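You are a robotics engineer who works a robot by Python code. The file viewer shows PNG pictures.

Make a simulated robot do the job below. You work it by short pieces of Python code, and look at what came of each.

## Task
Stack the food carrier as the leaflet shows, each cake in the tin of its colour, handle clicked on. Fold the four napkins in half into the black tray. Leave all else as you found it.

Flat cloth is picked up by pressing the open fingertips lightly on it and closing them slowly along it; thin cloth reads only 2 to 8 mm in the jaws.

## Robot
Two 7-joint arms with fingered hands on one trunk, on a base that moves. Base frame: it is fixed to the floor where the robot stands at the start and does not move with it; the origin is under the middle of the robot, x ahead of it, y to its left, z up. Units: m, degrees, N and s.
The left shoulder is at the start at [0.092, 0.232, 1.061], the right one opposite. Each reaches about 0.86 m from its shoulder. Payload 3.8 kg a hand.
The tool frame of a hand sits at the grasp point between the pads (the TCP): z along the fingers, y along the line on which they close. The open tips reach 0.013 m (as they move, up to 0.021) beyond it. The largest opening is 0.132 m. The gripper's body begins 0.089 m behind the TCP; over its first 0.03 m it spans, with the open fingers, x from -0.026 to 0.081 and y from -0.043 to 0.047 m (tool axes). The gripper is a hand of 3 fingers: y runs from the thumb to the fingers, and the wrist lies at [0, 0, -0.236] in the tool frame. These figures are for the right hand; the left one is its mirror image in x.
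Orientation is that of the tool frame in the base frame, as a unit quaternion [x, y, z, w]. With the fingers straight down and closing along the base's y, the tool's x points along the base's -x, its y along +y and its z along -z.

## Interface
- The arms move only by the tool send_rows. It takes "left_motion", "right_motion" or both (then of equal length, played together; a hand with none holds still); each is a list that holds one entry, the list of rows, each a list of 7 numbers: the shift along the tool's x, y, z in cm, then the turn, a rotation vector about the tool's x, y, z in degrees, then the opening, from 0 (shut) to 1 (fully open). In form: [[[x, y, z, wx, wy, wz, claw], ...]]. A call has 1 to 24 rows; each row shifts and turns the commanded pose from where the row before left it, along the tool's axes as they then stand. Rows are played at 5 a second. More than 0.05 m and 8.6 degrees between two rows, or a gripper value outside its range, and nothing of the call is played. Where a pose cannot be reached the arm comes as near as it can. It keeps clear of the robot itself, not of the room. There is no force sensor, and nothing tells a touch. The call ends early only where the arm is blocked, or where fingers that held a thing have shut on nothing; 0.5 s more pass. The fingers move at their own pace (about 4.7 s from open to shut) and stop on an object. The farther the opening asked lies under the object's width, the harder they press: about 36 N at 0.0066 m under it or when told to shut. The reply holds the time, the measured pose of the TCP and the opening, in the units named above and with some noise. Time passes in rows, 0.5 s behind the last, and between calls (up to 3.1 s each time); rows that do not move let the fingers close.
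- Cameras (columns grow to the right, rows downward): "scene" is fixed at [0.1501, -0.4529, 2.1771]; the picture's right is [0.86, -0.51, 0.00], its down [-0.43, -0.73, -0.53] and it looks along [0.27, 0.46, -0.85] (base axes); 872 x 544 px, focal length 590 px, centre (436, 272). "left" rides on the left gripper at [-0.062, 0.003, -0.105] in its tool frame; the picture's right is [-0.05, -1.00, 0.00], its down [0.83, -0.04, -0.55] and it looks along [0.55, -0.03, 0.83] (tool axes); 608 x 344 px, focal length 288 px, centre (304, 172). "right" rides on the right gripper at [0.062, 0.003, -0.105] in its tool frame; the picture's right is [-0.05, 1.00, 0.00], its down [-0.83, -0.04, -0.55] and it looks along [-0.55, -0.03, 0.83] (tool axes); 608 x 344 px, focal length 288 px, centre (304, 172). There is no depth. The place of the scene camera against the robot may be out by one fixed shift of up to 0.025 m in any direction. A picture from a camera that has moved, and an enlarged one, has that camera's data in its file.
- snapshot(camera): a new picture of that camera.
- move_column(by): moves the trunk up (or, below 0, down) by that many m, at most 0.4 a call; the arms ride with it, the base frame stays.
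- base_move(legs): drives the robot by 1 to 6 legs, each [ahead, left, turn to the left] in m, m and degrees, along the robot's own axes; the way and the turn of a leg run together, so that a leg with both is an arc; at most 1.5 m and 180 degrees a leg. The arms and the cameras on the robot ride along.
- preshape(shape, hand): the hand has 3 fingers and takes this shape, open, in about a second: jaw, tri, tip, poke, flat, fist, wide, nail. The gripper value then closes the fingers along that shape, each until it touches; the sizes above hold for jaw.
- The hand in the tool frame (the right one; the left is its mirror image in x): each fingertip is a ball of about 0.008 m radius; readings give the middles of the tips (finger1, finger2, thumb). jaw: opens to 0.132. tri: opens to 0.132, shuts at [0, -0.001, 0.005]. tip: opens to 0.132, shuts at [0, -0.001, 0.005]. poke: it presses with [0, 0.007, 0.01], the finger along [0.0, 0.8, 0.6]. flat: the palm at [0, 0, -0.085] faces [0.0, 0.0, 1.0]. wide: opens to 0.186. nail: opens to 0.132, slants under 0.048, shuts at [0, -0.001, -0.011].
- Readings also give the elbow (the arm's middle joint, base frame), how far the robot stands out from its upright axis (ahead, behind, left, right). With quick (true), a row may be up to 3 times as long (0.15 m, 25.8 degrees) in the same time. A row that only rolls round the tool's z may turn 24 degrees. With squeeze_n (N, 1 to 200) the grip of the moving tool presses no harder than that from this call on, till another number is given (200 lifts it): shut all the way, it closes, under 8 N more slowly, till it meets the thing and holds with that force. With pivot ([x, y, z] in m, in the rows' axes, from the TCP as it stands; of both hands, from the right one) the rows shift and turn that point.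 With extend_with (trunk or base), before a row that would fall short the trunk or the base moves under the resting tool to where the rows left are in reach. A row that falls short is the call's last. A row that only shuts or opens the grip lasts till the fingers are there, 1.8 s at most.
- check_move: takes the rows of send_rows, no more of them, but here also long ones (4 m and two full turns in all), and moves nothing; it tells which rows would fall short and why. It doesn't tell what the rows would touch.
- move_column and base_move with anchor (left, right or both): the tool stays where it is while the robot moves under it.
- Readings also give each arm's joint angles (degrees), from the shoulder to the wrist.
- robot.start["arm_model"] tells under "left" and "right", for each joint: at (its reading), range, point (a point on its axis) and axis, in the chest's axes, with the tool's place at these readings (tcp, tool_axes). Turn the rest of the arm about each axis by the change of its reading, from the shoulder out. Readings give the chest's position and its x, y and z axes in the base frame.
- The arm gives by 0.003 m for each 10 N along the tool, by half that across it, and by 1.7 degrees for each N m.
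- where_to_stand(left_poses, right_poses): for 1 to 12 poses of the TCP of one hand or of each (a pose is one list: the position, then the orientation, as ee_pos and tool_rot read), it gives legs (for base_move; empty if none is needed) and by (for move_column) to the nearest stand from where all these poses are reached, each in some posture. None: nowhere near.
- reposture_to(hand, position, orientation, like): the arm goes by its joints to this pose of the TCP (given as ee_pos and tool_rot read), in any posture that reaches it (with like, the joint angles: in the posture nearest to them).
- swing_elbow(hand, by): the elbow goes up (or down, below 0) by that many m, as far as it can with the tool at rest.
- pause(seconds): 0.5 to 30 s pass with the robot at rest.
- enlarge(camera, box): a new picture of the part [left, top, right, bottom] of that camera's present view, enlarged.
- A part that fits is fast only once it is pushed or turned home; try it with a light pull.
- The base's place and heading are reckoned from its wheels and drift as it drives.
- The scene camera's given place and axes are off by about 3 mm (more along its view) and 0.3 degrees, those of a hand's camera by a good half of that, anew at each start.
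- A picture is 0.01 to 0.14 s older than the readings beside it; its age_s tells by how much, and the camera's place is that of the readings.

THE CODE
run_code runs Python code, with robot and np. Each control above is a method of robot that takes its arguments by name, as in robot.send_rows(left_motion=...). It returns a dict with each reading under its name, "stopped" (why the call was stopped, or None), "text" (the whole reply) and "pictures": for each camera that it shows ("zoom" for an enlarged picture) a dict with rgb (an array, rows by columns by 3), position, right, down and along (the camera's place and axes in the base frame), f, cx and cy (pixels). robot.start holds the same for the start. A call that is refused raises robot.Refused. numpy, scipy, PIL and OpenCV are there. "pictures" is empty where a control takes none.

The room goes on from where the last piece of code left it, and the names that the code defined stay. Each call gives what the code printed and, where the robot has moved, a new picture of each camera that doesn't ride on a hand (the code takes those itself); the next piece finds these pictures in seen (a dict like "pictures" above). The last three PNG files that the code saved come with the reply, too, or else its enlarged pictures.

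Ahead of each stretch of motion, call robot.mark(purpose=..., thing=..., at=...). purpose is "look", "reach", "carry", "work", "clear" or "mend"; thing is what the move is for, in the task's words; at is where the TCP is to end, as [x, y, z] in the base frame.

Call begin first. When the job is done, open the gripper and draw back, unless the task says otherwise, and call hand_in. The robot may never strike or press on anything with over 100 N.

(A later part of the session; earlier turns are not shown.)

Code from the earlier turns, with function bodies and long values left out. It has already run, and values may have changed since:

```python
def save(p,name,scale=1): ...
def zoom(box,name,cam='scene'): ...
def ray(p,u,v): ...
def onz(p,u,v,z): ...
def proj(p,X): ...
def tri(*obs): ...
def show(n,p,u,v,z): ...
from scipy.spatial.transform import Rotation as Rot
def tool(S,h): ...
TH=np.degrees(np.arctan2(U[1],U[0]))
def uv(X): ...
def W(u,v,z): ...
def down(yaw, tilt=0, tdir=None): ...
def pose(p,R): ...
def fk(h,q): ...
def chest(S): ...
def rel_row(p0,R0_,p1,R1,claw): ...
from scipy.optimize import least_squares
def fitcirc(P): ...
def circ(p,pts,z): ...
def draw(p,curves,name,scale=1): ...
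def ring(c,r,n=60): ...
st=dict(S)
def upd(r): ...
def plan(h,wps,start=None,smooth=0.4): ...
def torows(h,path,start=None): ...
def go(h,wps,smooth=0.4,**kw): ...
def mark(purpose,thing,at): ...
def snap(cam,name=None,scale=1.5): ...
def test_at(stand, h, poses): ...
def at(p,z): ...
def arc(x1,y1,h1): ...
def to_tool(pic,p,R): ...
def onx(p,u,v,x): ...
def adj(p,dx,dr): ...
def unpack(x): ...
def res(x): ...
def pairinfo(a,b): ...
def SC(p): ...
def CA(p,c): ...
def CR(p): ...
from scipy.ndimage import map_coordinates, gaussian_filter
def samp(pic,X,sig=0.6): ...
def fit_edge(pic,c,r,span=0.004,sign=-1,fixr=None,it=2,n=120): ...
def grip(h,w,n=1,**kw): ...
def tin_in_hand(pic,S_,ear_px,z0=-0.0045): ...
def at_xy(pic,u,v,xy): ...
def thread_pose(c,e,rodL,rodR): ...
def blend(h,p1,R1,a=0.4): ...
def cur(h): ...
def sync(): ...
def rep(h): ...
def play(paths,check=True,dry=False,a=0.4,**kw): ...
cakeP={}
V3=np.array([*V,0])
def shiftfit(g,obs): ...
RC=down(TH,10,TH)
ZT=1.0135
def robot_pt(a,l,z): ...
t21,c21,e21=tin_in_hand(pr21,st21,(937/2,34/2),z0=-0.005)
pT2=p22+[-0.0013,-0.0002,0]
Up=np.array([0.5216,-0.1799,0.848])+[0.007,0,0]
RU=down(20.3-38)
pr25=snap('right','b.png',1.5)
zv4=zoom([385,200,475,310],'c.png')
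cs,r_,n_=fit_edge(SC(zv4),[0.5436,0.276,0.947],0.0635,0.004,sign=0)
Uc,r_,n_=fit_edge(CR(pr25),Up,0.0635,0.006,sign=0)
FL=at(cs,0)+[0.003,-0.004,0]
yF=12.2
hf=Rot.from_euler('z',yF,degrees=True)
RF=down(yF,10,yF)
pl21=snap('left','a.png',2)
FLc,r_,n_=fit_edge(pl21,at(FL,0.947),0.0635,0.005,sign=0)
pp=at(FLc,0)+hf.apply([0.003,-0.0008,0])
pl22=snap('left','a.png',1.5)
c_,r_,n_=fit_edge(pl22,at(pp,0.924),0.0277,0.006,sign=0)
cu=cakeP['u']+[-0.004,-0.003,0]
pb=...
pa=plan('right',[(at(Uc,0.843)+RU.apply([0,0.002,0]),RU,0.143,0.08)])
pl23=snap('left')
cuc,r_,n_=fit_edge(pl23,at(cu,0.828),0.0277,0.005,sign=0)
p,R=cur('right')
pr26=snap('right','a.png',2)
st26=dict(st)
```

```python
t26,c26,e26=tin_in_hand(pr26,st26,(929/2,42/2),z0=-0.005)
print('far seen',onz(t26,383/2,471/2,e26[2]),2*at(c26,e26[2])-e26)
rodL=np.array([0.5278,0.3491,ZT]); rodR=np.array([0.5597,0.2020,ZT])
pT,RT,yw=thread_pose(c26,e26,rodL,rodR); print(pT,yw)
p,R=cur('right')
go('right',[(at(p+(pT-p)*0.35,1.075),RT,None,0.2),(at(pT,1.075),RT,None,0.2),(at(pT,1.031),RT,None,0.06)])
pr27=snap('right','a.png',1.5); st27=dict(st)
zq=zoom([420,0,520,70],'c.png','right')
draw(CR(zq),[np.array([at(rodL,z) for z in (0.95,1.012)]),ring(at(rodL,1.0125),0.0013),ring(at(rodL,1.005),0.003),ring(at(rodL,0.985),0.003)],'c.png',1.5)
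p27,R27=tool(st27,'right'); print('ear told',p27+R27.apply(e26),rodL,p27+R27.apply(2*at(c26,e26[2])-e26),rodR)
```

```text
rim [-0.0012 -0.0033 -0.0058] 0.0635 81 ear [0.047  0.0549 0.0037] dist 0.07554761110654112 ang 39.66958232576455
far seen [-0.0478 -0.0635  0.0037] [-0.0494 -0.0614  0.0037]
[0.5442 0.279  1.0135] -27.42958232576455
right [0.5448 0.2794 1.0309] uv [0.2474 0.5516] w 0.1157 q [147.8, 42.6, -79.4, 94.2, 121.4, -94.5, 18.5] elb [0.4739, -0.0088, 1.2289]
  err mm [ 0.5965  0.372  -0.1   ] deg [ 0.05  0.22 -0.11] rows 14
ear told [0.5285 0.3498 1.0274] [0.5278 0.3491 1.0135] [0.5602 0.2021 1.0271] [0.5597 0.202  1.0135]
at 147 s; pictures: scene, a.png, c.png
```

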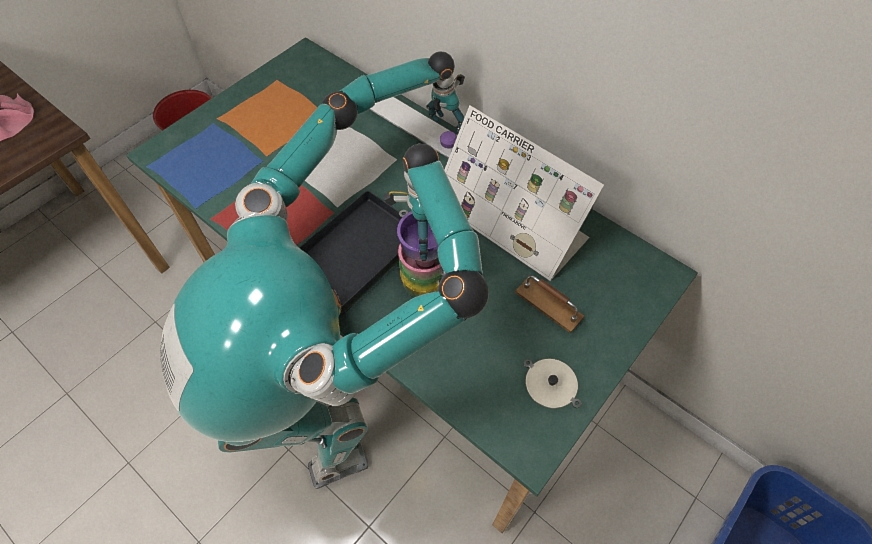

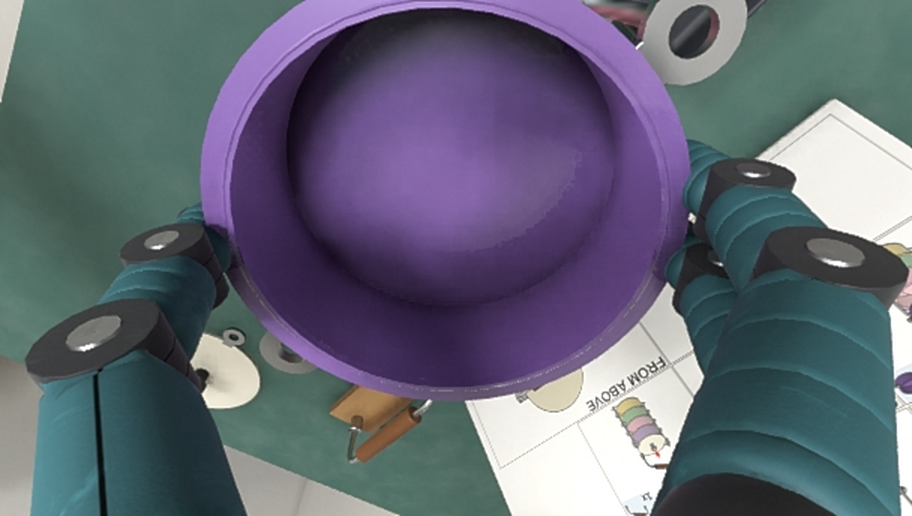

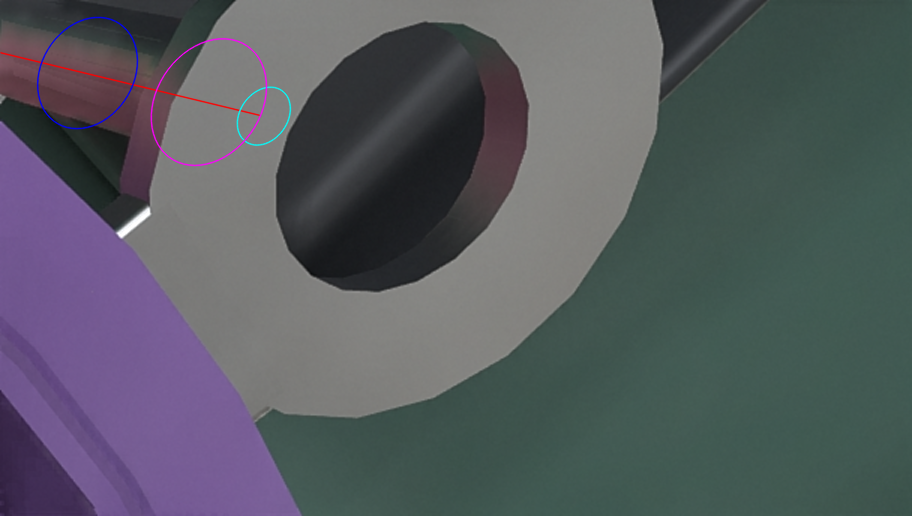

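```python
def edge_px(pic,c,r,span=0.003,n=160):
    a=np.linspace(0,2*np.pi,n,endpoint=False); rr=np.linspace(r-span,r+span,41)
    D=np.c_[np.cos(a),np.sin(a),0*a]; X=c+D[:,None,:]*rr[None,:,None]
    v,ok=samp(pic,X); s=np.linalg.norm(np.gradient(v,axis=1),axis=2); j=s.argmax(1)
    good=ok.all(1)&(j>0)&(j<40)
    return proj(pic,(c+D*rr[j][:,None])[good])
def tin_pose(t,c,near,far):
    px=edge_px(t,c,0.0635); Ds=np.array([ray(t,*q)[1] for q in px]); o=t['position']
    def parts(x):
        R=Rot.from_rotvec([x[3],x[4],0]); e=np.array([np.sin(x[5]),np.cos(x[5]),0])*0.0754
        return R,x[:3]+R.apply(e+[0,0,0.0095]),x[:3]+R.apply(-e+[0,0,0.0095])
    def f(x):
        R,e1,e2=parts(x); n=R.apply([0,0,1]); s=((x[:3]-o)@n)/(Ds@n); Q=o+Ds*s[:,None]
        r1=(np.linalg.norm(Q-x[:3],axis=1)-0.0635)/0.0003
        r1=np.sign(r1)*np.sqrt(np.log1p(r1**2))
        return np.r_[r1,(proj(t,e1)-near)/0.4,(proj(t,e2)-far)/0.7]
    so=least_squares(f,np.r_[c,0,0,np.radians(38.5)],x_scale=[.001]*3+[.01]*3); R,e1,e2=parts(so.x)
    print('c',so.x[:3],'tilt/ang',np.degrees(so.x[3:]),'ears',e1,e2,'res',so.fun[-4:]); return e1,e2
tin_pose(t21,c21,np.array([937,34])/2,np.array([384,461])/2)
t27=to_tool(CR(pr27),p27,R27)
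zfar=zoom([155,205,235,260],'a.png','right')
e1,e2=tin_pose(t26,c26,np.array([929,42])/2,np.array([383,471])/2)
print(p27+R27.apply(e1),p27+R27.apply(e2),rodL,rodR)
tf=to_tool(CR(zfar),p27,R27)
draw(tf,[ring(e2,0.0055),ring(e2,0.0115)],'a.png',1.5)
```

```text
c [ 0.0011 -0.0034 -0.0055] tilt/ang [-0.8582 -0.3251 38.3392] ears [0.0478 0.0558 0.0033] [-0.0457 -0.0624  0.0046] res [-0.6034  0.8864  1.1846  0.7193]
c [-0.0007 -0.0037 -0.0057] tilt/ang [-0.5249 -0.572  39.1399] ears [0.0468 0.0549 0.0038] [-0.0484 -0.0621  0.0039] res [-0.3758  1.8796  4.3772  0.5232]
[0.5287 0.3497 1.0273] [0.559  0.202  1.0269] [0.5278 0.3491 1.0135] [0.5597 0.202  1.0135]
at 147 s; pictures: a.png
```

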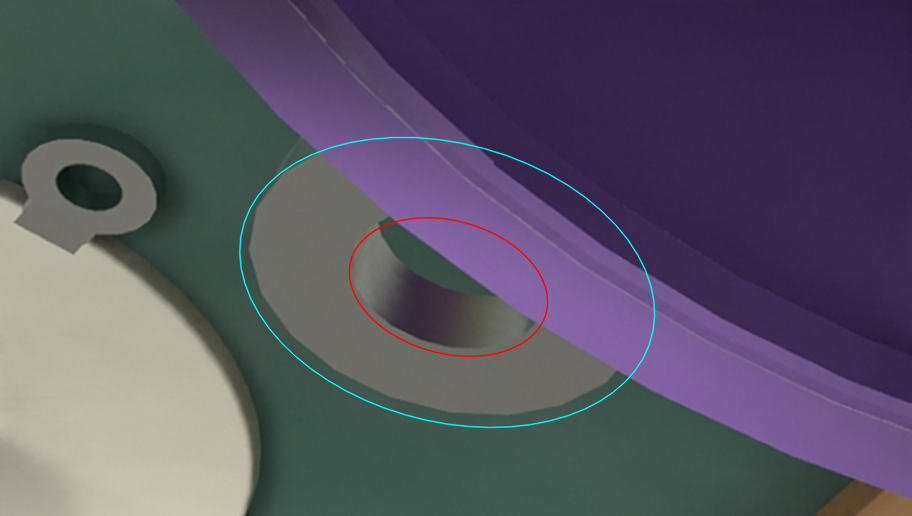

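```python
pT2=p27+[-0.0003,-0.0003,0]
go('right',[(at(pT2,0.9897),RT,None,0.035)])
pr28=snap('right','a.png',2)
```

```text
right [0.5454 0.2789 0.9895] uv [0.2478 0.551 ] w 0.1157 q [145.1, 42.8, -81.8, 98.6, 118.6, -89.8, 20.1] elb [0.482, -0.013, 1.2132]
  err mm [ 0.9 -0.2 -0.2] deg [ 0.05  0.22 -0.11] rows 8
at 149 s; pictures: scene, a.png
```

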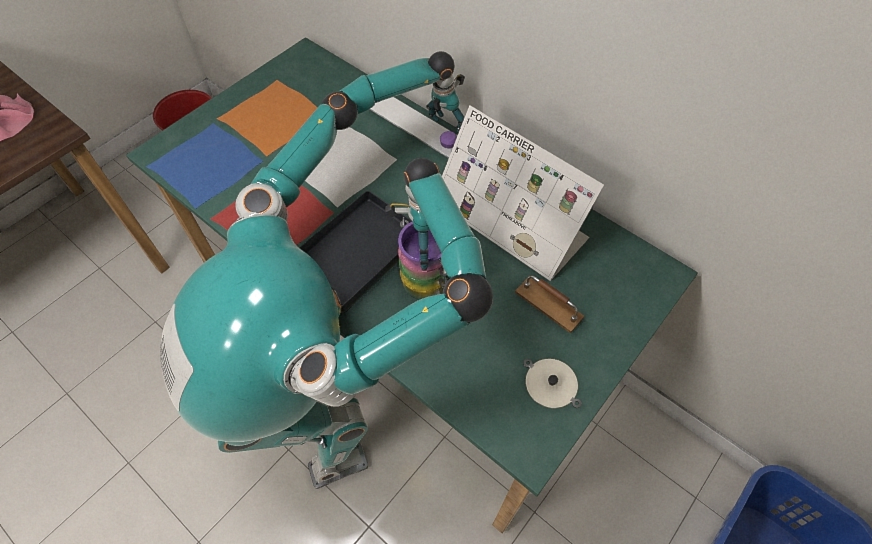

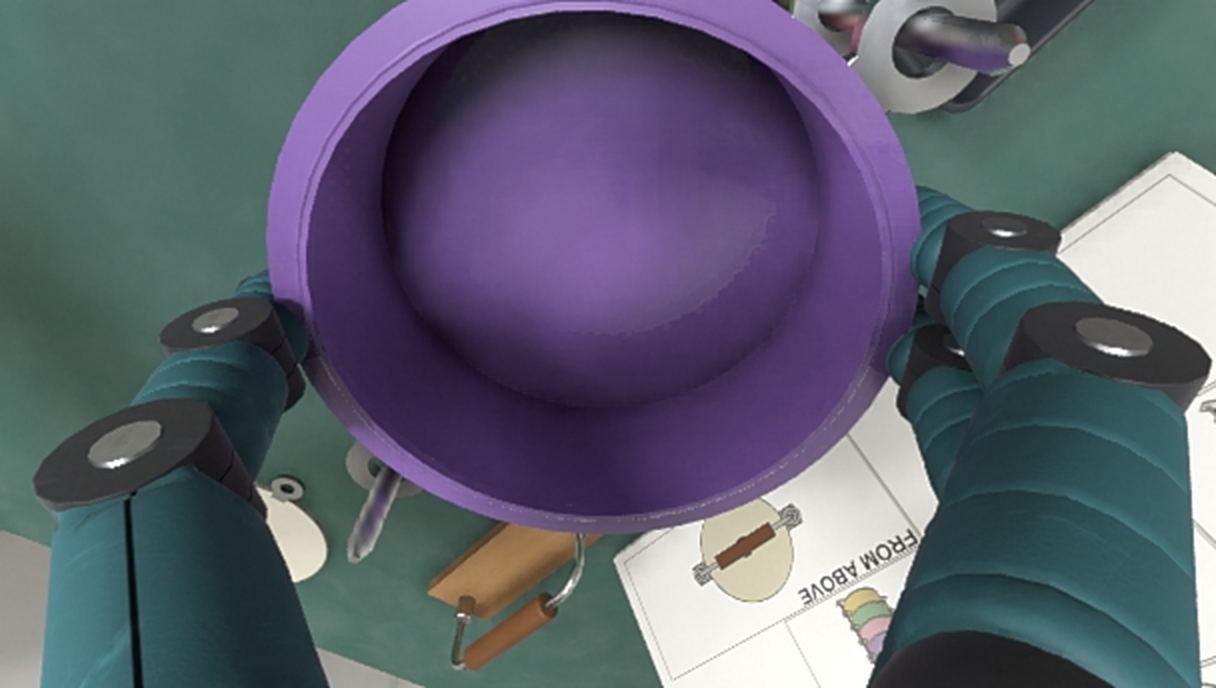

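```python
mark('clear','purple tin',at(pT2,1.06))
grip('right',0.143)
pr29=snap('right')
for z in (0.993,0.996): print(fit_edge(CR(pr29),at((rodL+rodR)/2,z),0.0635,0.004,sign=0))
Ld=np.array([0.6662,-0.1302,0.804])+[0.008,0,0]; RLd=down(16.2-25)
gp=at(cuc,0.8255)-RC.apply([0,0,0.005])+V3*0.0005
mark('reach','purple cake',gp)
pa=plan('right',[(at(pT2,1.01),RT,0.143,0.1),(at(pT2,1.06),RT,0.14,0.2),(at(pT2*0.55+Ld*0.45,1.05),RLd,0.06,0.2),(at(Ld,0.95),RLd,0.05,0.2),(at(Ld,0.875),RLd,0.05,0.12)])
pb=plan('left',[(gp+[0,0,0.025],RC,0.068,0.1),(gp,RC,0.066,0.05)])
play({'right':pa,'left':pb},a=0.6)
pl24=snap('left'); print(fit_edge(pl24,at(cuc,0.828),0.0277,0.004,sign=0))
grip('left',0.0,squeeze_n=2.5)
pl25=snap('left','a.png',1.5); pr30=snap('right','b.png',2); st30=dict(st); print(st['right_fingertips'])
zv6=zoom([385,200,475,310],'c.png')
```

```text
right w 0.1383 [[0.0118, 0.0782, 0.0024], [-0.0121, 0.0786, 0.0018], [0.0002, -0.0801, 0.0015]] [0.5454, 0.2788, 0.9895] t 150.5
(array([0.545 , 0.2739, 0.993 ]), 0.06465, 87)
(array([0.5435, 0.2749, 0.996 ]), 0.06274, 87)
right [ 0.675  -0.1302  0.8749] uv [0.2357 0.122 ] w 0.0512 q [117.6, 82.0, -84.7, 83.2, 102.5, -87.4, -58.4] elb [0.3879, -0.218, 1.117]
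  err mm [ 0.8  0.  -0.1] deg [ 0.09 -0.35 -0.03] rows 19
left [0.8553 0.6795 0.8308] uv [0.6721 0.8275] w 0.0663 q [113.8, 65.5, -89.1, 43.0, -79.6, 76.3, -63.8] elb [0.5171, 0.67, 1.0798]
  err mm [0.2334 0.5064 0.376 ] deg [ 0.06 -0.11  0.12] rows 19
(array([0.8567, 0.6803, 0.828 ]), 0.02774, 86)
left w 0.0476 [[-0.0118, 0.0337, 0.004], [0.0121, 0.0312, 0.0061], [-0.0001, -0.0332, 0.0036]] [0.8552, 0.6794, 0.8309] t 156.2
[[0.0122, 0.032, 0.0054], [-0.0124, 0.0323, 0.0054], [0.0, -0.0333, 0.004]]
at 156 s; pictures: scene, a.png, b.png, c.png
```

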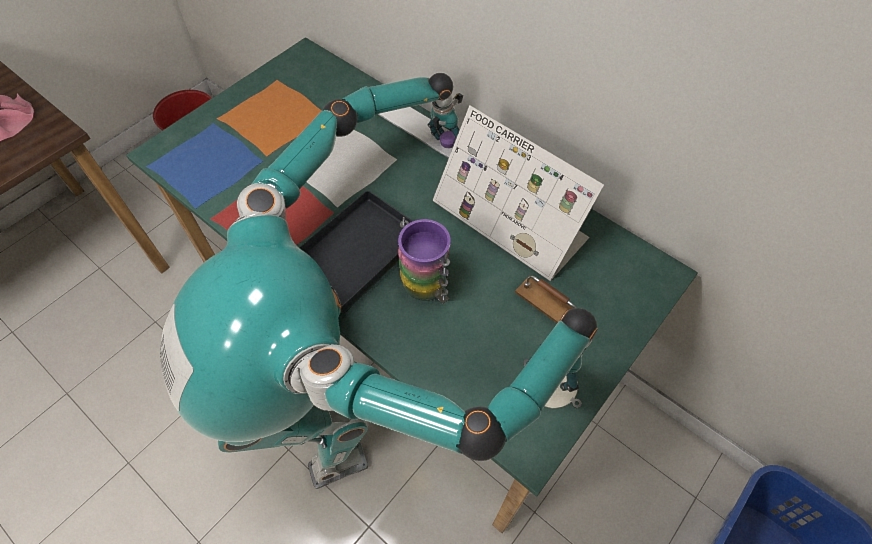

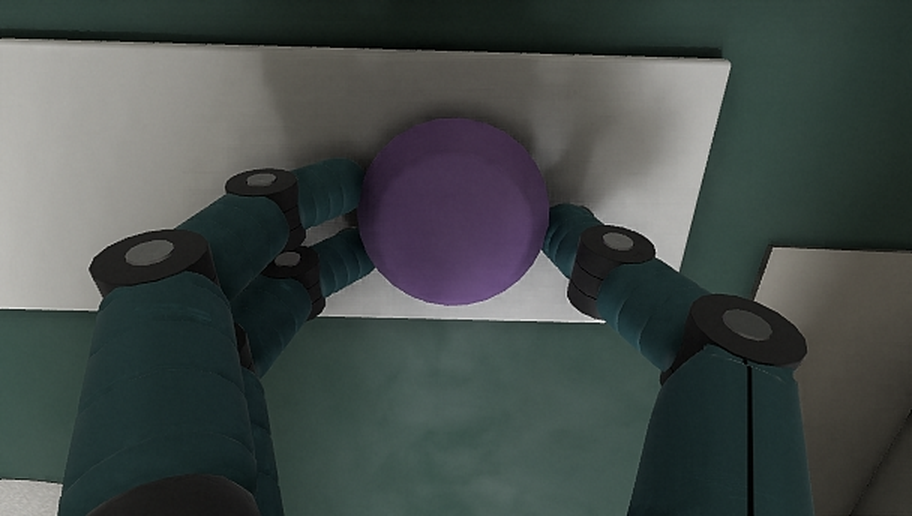

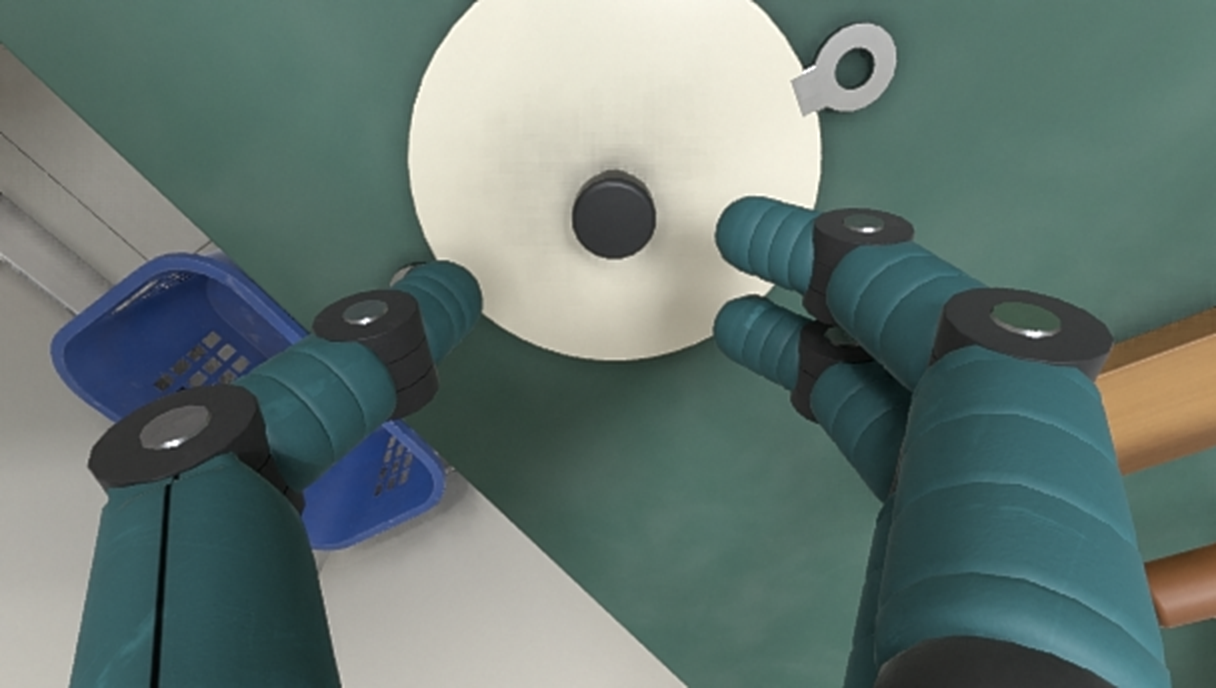

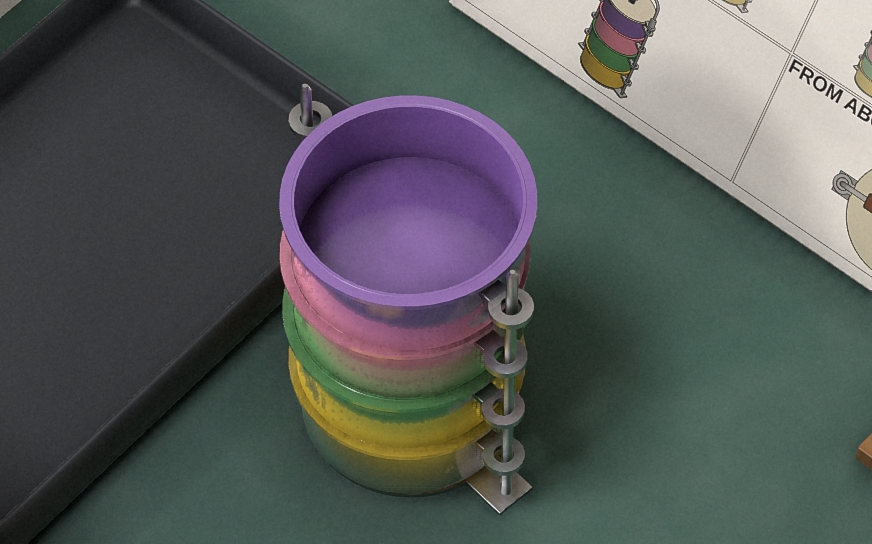

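```python
cs,r_,n_=fit_edge(SC(zv6),[0.5436,0.276,0.995],0.0635,0.004,sign=0); print(cs,r_,n_)
Lc,rl,n_=fit_edge(CR(pr30),at(Ld,0.8035),0.061,0.006,sign=0); print('lid',Lc,rl,n_)
eL=onz(CR(pr30),854/2,68/2,0.804); print(eL,pairinfo(eL,2*at(Lc,0.804)-eL))
kt=at_xy(CR(pr30),614/2,220/2,Lc); print('knob top',kt,circ(CR(pr30),[(572/2,218/2),(656/2,218/2),(614/2,259/2)],kt[2]))
FL=at(cs,0)+[0.0033,-0.0037,0]
mark('carry','purple cake',at(FL,0.99))
p,R=cur('left')
pb=plan('left',[(p+[0,0,0.03],RC,None,0.1),(W(0.57,0.85,0.94),RC,None,0.23),(W(0.32,0.77,1.065),RF,None,0.235),(at(FL,1.065),RF,None,0.2),(at(FL,1.03),RF,None,0.12)],smooth=0.5)
play({'left':pb})
pl26=snap('left','a.png',1.5); print(st['left_fingertips'])
FLc,r_,n_=fit_edge(pl26,at(FL,0.995),0.0635,0.005,sign=0); print(FLc,r_,n_)
```

```text
[0.5436 0.2767 0.995 ] 0.0634 109
lid [ 0.6749 -0.1301  0.8035] 0.06346 68
[ 0.6532 -0.0577  0.804 ] (array([ 0.6749, -0.1301,  0.804 ]), np.float64(0.1512), np.float64(16.7))
knob top [ 0.6749 -0.1302  0.8244] (array([ 0.6751, -0.1303]), np.float64(0.011904679067100465), np.float64(1.9840032394746743e-14))
left [0.5466 0.273  1.0289] uv [0.247 0.545] w 0.0445 q [151.1, 51.8, -82.3, 108.0, -64.4, 92.5, 14.6] elb [0.4958, 0.5629, 1.245]
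  err mm [-0.2917 -0.0067 -1.1   ] deg [-0.02 -0.04 -0.11] rows 21
[[-0.0116, 0.0312, 0.0049], [0.0117, 0.0295, 0.0048], [-0.0002, -0.0307, 0.0045]]
[0.5462 0.2732 0.995 ] 0.06382 75
at 161 s; pictures: scene, a.png
```

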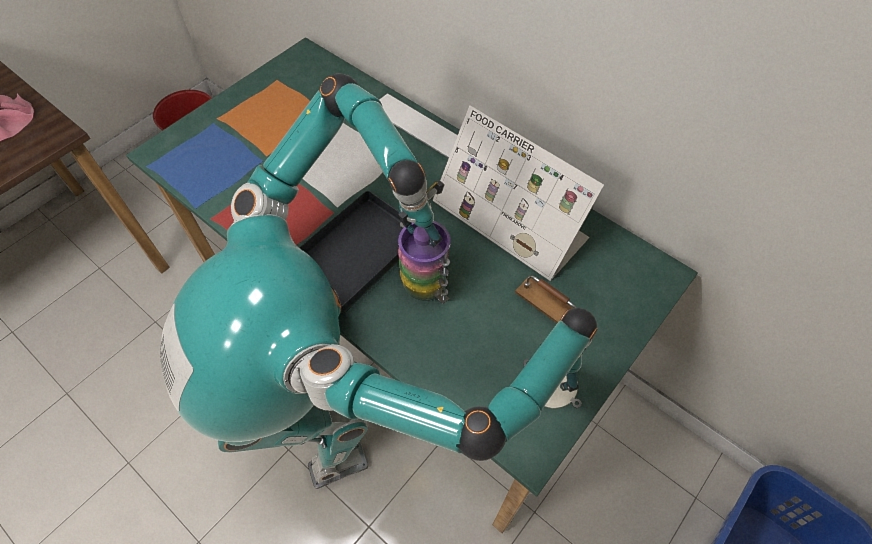

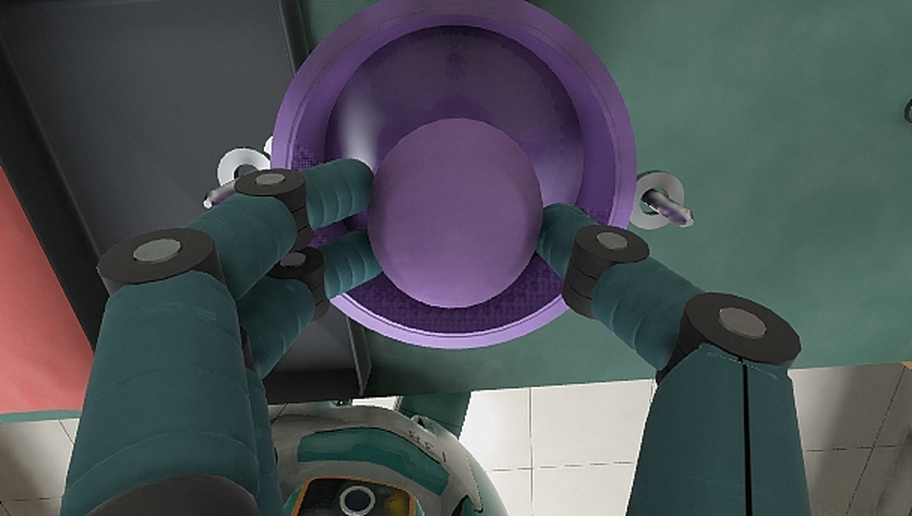

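```python
pp=at(FLc,0)+hf.apply([0.003,-0.0008,0])
go('left',[(at(pp,0.991),RF,None,0.06)])
mark('clear','purple cake',at(pp,1.06))
assert abs(st['left_ee_pos'][2]-0.991)<0.002
grip('left',0.058)
pl27=snap('left','a.png',1.5)
c_,r_,n_=fit_edge(pl27,at(pp,0.972),0.0277,0.006,sign=0); print('cake',c_,r_,n_)
zk_=zoom([535,365,570,395],'b.png')
```

```text
left [0.5482 0.2732 0.9909] uv [0.2485 0.5447] w 0.0445 q [147.6, 51.5, -83.8, 111.8, -68.2, 88.9, 17.2] elb [0.507, 0.564, 1.229]
  err mm [-1.146   0.1096 -0.1   ] deg [-0.01 -0.15 -0.11] rows 6
left w 0.0551 [[-0.0121, 0.0374, 0.0048], [0.0106, 0.0352, 0.0059], [-0.0004, -0.0369, 0.0039]] [0.5488, 0.2725, 0.9914] t 163.9
cake [0.5488 0.2774 0.972 ] 0.0279 99
at 164 s; pictures: scene, a.png, b.png
```

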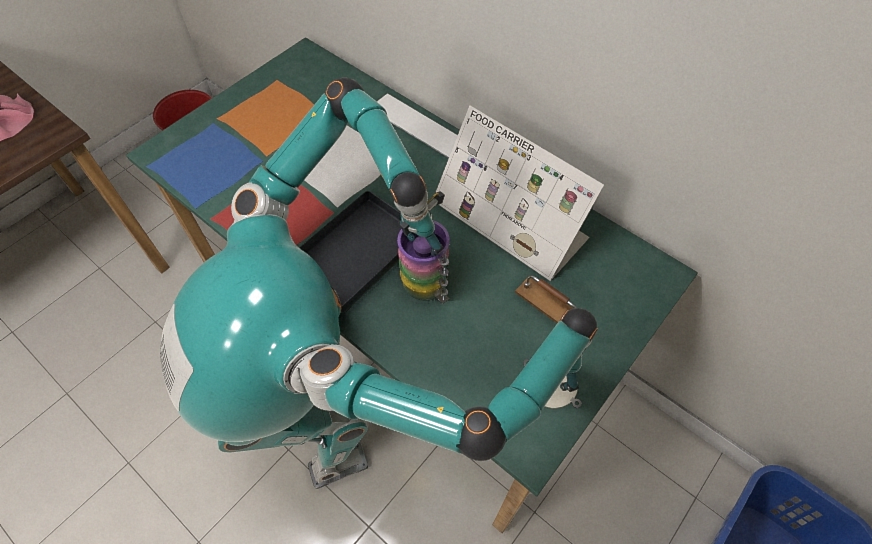

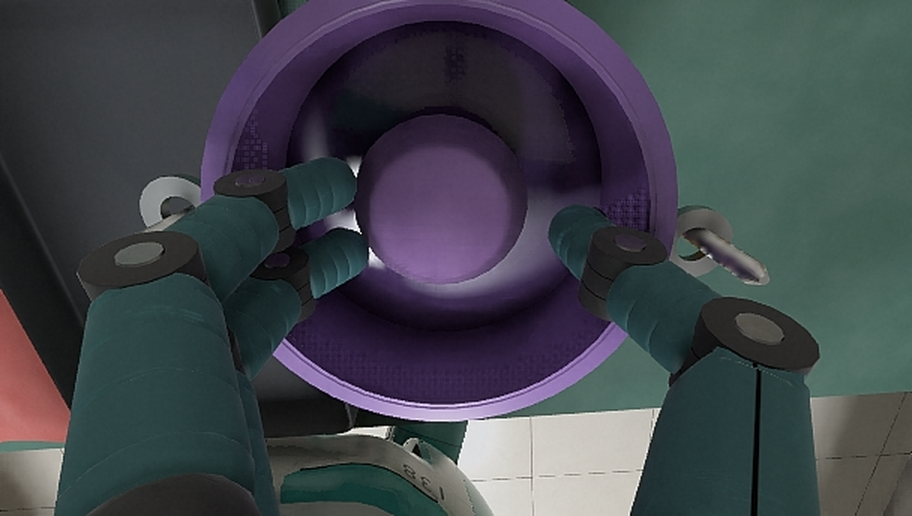

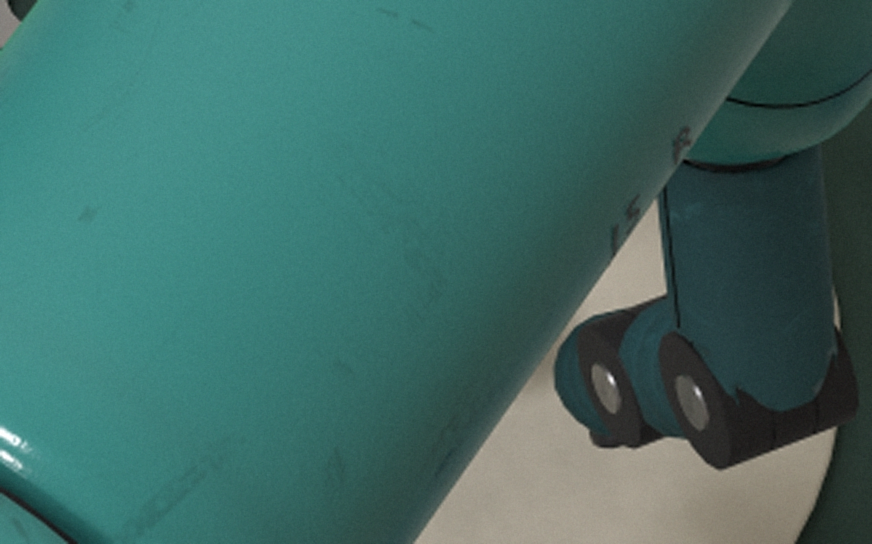

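```python
RLd=down(16.7-25)
park=W(0.25,0.79,1.04); Rpk=down(TH+75,20,TH-105)
mark('reach','lid',at(Lc,0.825))
pb=plan('left',[(at(pp,1.012),RF,0.054,0.08),(at(pp,1.06),RF,0.054,0.18),(park,Rpk,0.132,0.2)],smooth=0.5)
pa=plan('right',[(at(Lc,0.825)+RLd.apply([0,-0.001,0]),RLd,0.036,0.07)])
play({'left':pb,'right':pa},a=0.6)
pr31=snap('right')
grip('right',0.0,squeeze_n=15); stLd=dict(st)
pr32=snap('right','a.png',2); pl28=snap('left','b.png',1.5)
zv7=zoom([385,200,475,310],'c.png')
```

```text
left [0.4678 0.5053 1.0401] uv [0.2489 0.7903] w 0.1321 q [147.3, 112.8, -78.5, 130.6, -44.5, 91.5, 65.2] elb [0.3019, 0.809, 1.1472]
  err mm [-1.1446 -0.0784  0.1   ] deg [0.37 0.01 0.01] rows 16
right [ 0.6745 -0.1312  0.8253] uv [0.2349 0.1212] w 0.0359 q [112.3, 80.9, -85.2, 84.1, 100.5, -82.1, -58.3] elb [0.3921, -0.2201, 1.0979]
  err mm [-0.2988 -0.0889  0.3   ] deg [-0.34  0.02 -0.19] rows 16
right w 0.0164 [[0.0114, 0.0141, 0.0044], [-0.0117, 0.0162, 0.0042], [-0.0006, -0.0161, 0.0041]] [0.6746, -0.1312, 0.825] t 169.1
at 169 s; pictures: scene, a.png, b.png, c.png
```

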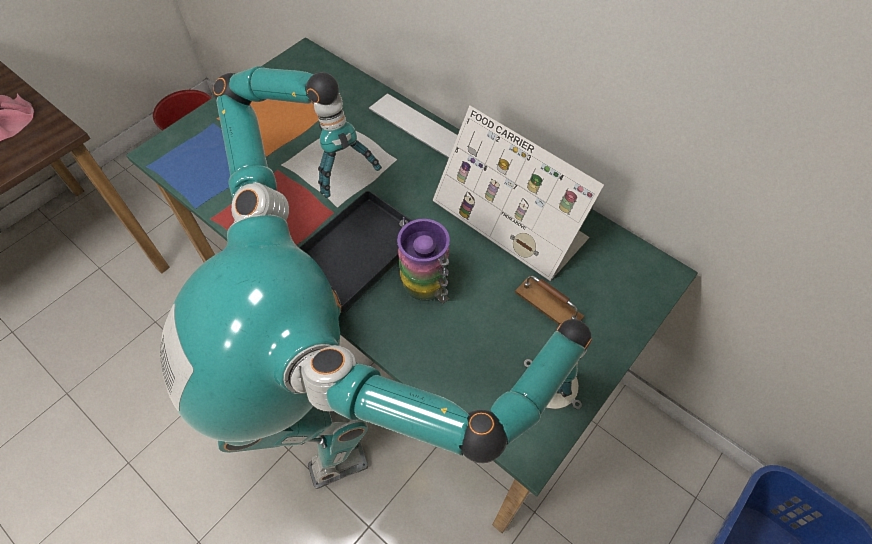

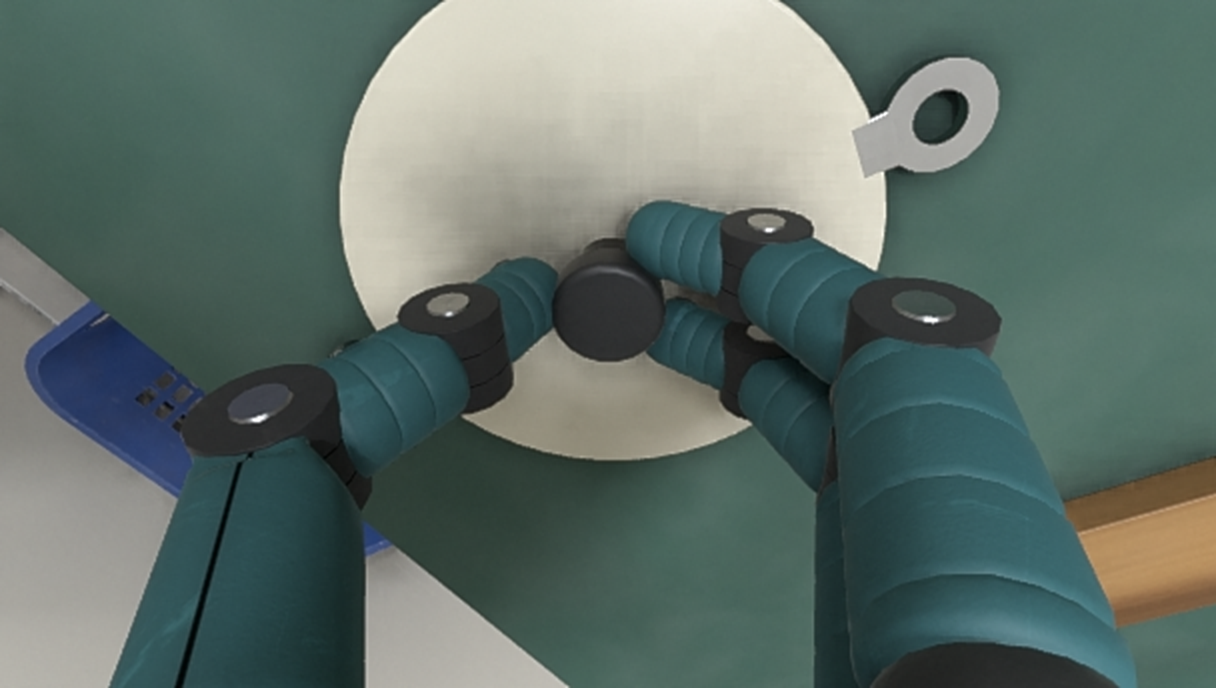

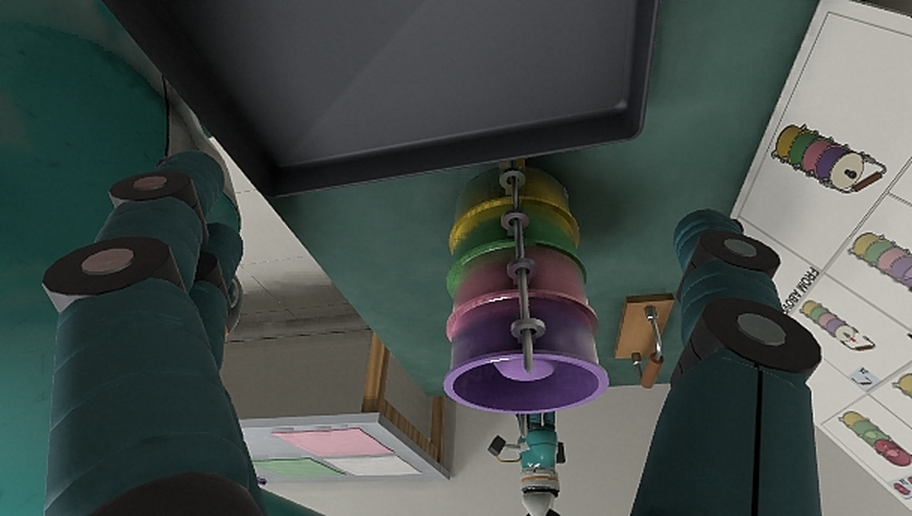

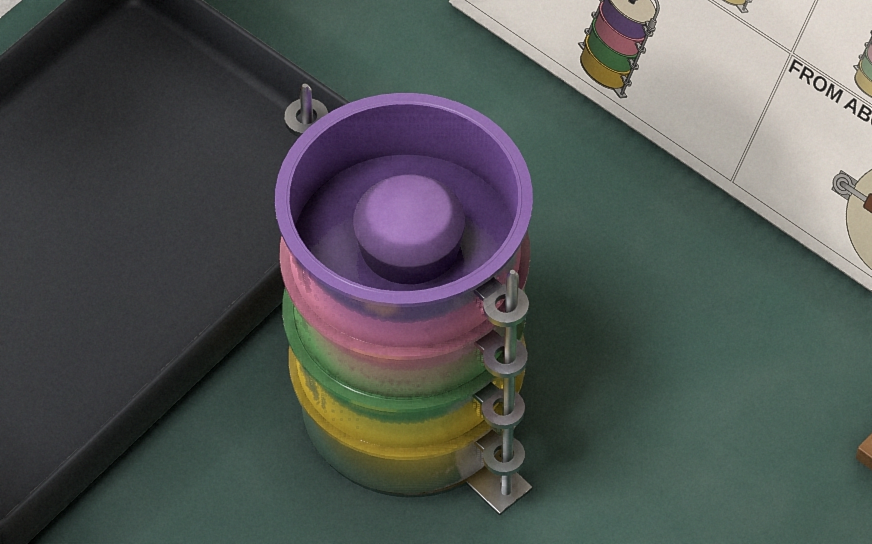

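```python
t32=to_tool(CR(pr32),*tool(stLd,'right'))
c32,r_,n_=fit_edge(t32,[0,0.001,0.0215],0.0635,0.004,sign=0); e32=onz(t32,940/2,116/2,0.021); print(c32,r_,n_,e32,np.linalg.norm((e32-c32)[:2]))
pT,RT,yw=thread_pose(c32,e32,rodL,rodR); print(pT,yw)
mark('carry','lid',at(pT,1.02))
p,R=cur('right')
go('right',[(at(p,0.86),None,None,0.08),(at(p*0.75+pT*0.25,1.02),RT,None,0.2),(at(p*0.4+pT*0.6,1.065),RT,None,0.2),(at(pT,1.065),RT,None,0.18),(at(pT,1.046),RT,None,0.06)])
pr33=snap('right','a.png',2); st33=dict(st)
zo=zoom([385,195,465,275],'b.png')
pl29=zoom([270,190,430,310],'c.png','left')
```

```text
[-0.0004 -0.0007  0.0215] 0.06378 68 [0.031  0.0686 0.021 ] 0.07610000153891551
[0.5435 0.2763 1.0135] -12.17903854930688
right [0.5428 0.2761 1.0469] uv [0.2444 0.5492] w 0.0148 q [147.3, 42.6, -76.0, 92.8, 121.2, -98.0, 3.4] elb [0.474, -0.0089, 1.2268]
  err mm [-0.6738 -0.1765  0.9   ] deg [0.04 0.34 0.12] rows 20
at 173 s; pictures: scene, a.png, b.png, c.png
```

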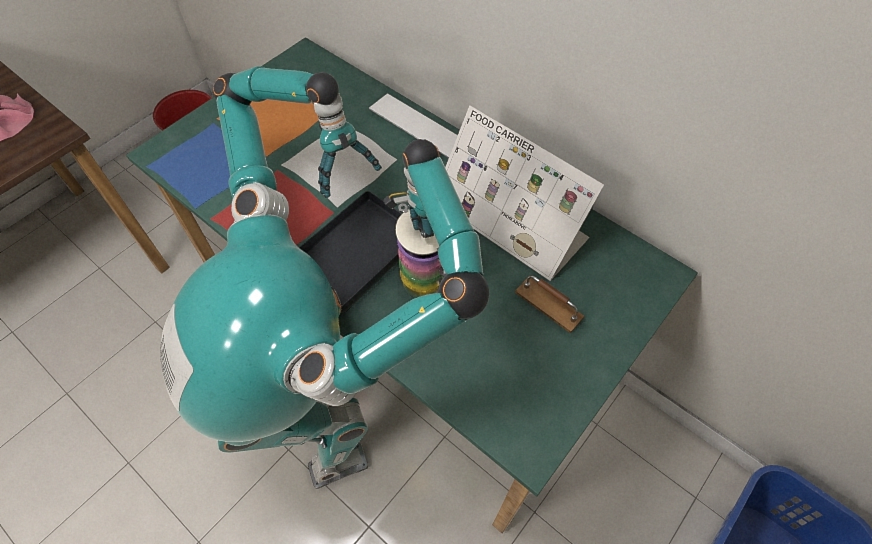

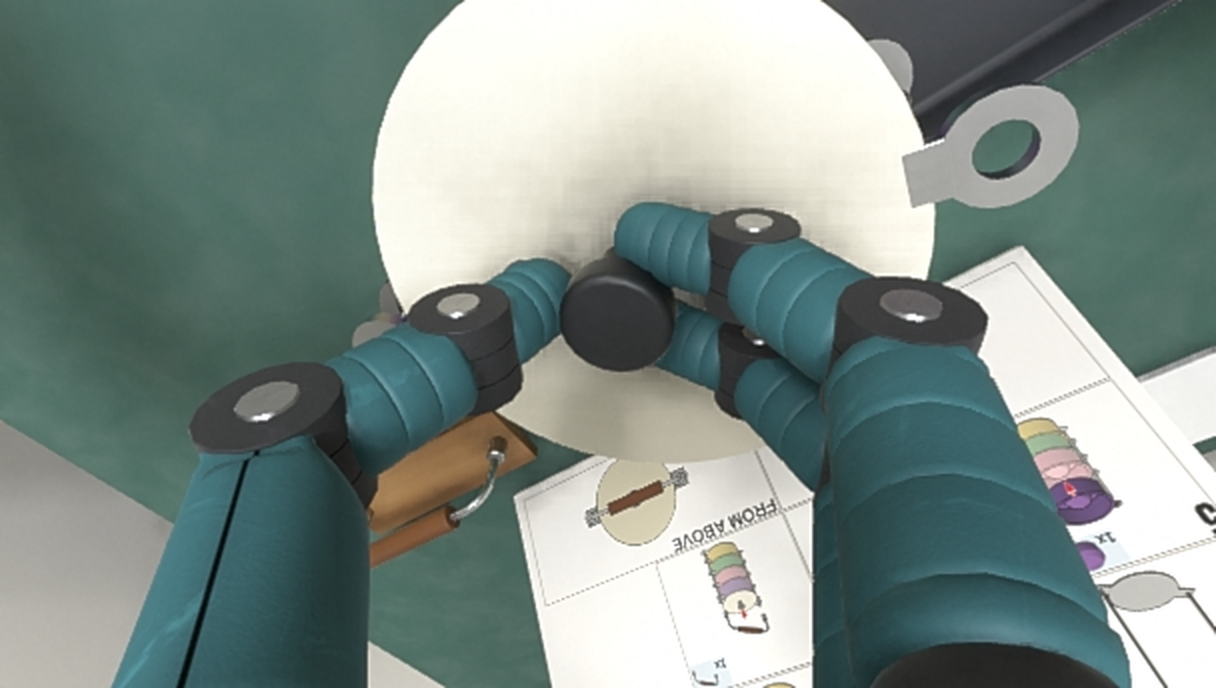

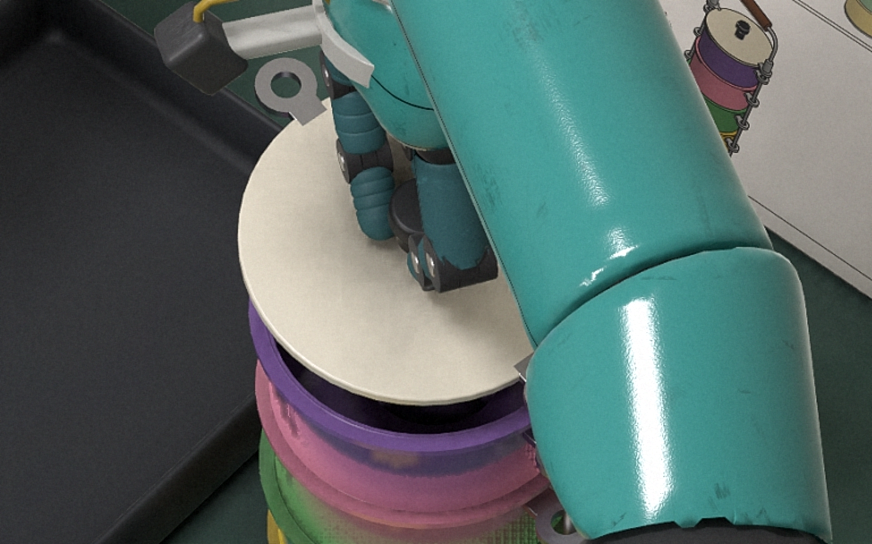

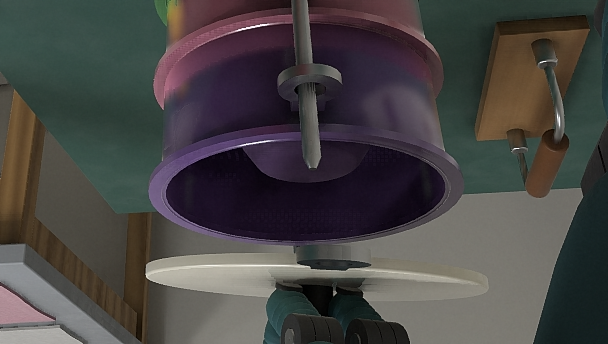

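```python
p33,R33=tool(st33,'right')
def lidparts(x):
    R=Rot.from_rotvec([x[3],x[4],0])*Rot.from_euler('z',x[5]); c=x[:3]
    return R,c,c+R.apply([0,0.0755,0.0005]),c+R.apply([0,-0.0755,0.0005]),c+R.apply([0,0,0.0209])
def edge_res(pic,pts,R,c,r):
    o=pic['position']; n=R.apply([0,0,1]); out=[]
    for q in pts:
        d=ray(pic,*q)[1]; Q=o+d*((c-o)@n)/(d@n); out.append(np.linalg.norm(Q-c)-r)
    return np.array(out)
def auto_edge(pic,c_px,mask_fn,angs,r0,r1):
    im=gaussian_filter(pic['rgb'].astype(float),(0.6,0.6,0)); out=[]
    for a in np.radians(angs):
        rr=np.arange(r0,r1,0.25); xs=c_px[0]+rr*np.cos(a); ys=c_px[1]+rr*np.sin(a)
        v=map_coordinates(im[...,0],[ys-.5,xs-.5],order=1,mode='nearest'); j=np.argmin(np.gradient(v)); out.append((xs[j],ys[j]))
    return np.array(out)
rp=CR(pr33)
ptsR=np.r_[auto_edge(pr33,(327,95),None,list(range(165,222,5)),115,150),auto_edge(pr33,(327,95),None,[-45,-42,-38,10,15],120,150),auto_edge(pr33,(327,95),None,[105,110,115],125,150)]
ptsS=auto_edge(zo,(400,245),None,list(range(85,215,8)),140,175)
def fit_lid(rp,ptsR,earR,knobR,zs,ptsS,earS,x0,ds):
    def f(x):
        R,c,e1,e2,k=lidparts(x); zz=adj(zs,ds+x[6:9],np.zeros(3))
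        return np.r_[edge_res(rp,ptsR,R,c,0.0635)/0.0004,(proj(rp,e1)-earR)/0.4,(proj(rp,k)-knobR)/1.5,edge_res(zz,ptsS,R,c-R.apply([0,0,0.002]),0.0635)/0.0008,(proj(zz,e1)-earS)/1.5,x[6:9]/0.0015]
    so=least_squares(f,np.r_[x0,0,0,0],loss='soft_l1',x_scale=[.001]*3+[.01]*3+[.001]*3)
    R,c,e1,e2,k=lidparts(so.x); print('c',c,'tilt',np.degrees(so.x[3:6]),'ears',e1,e2,'ds',so.x[6:],'cost',so.cost,len(so.fun)); return R,c,e1,e2
Rl,cl,el1,el2=fit_lid(rp,ptsR,np.array([1006,148])/2,np.array([617,321])/2,SC(zo),ptsS,np.array([286,85]),np.r_[p33-[0,0,0.021],0,0,np.radians(12)],np.array([0.001,-0.001,0]))
def lidcurves(R,c,e1,e2): return [c+R.apply(ring([0,0,0],0.0635)),e1+R.apply(ring([0,0,0],0.0113)),e2+R.apply(ring([0,0,0],0.0113)),e1+R.apply(ring([0,0,0],0.0055)),e2+R.apply(ring([0,0,0],0.0055))]
draw(rp,lidcurves(Rl,cl,el1,el2),'a.png',2); draw(adj(SC(zo),np.array([0.001,-0.001,0]),np.zeros(3)),lidcurves(Rl,cl,el1,el2),'b.png')
draw(pl29,lidcurves(Rl,cl,el1,el2)+[np.array([at(rodL,0.96),at(rodL,1.0125)])],'c.png',1.5)
```

```text
c [0.5432 0.2801 1.03  ] tilt [10.4358 -0.3655 10.1953] ears [0.5298 0.3531 1.0439] [0.5566 0.2069 1.0171] ds [ 0.0001 -0.001  -0.001 ] cost 3.4772297128278433 46
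at 173 s; pictures: a.png, b.png, c.png
```

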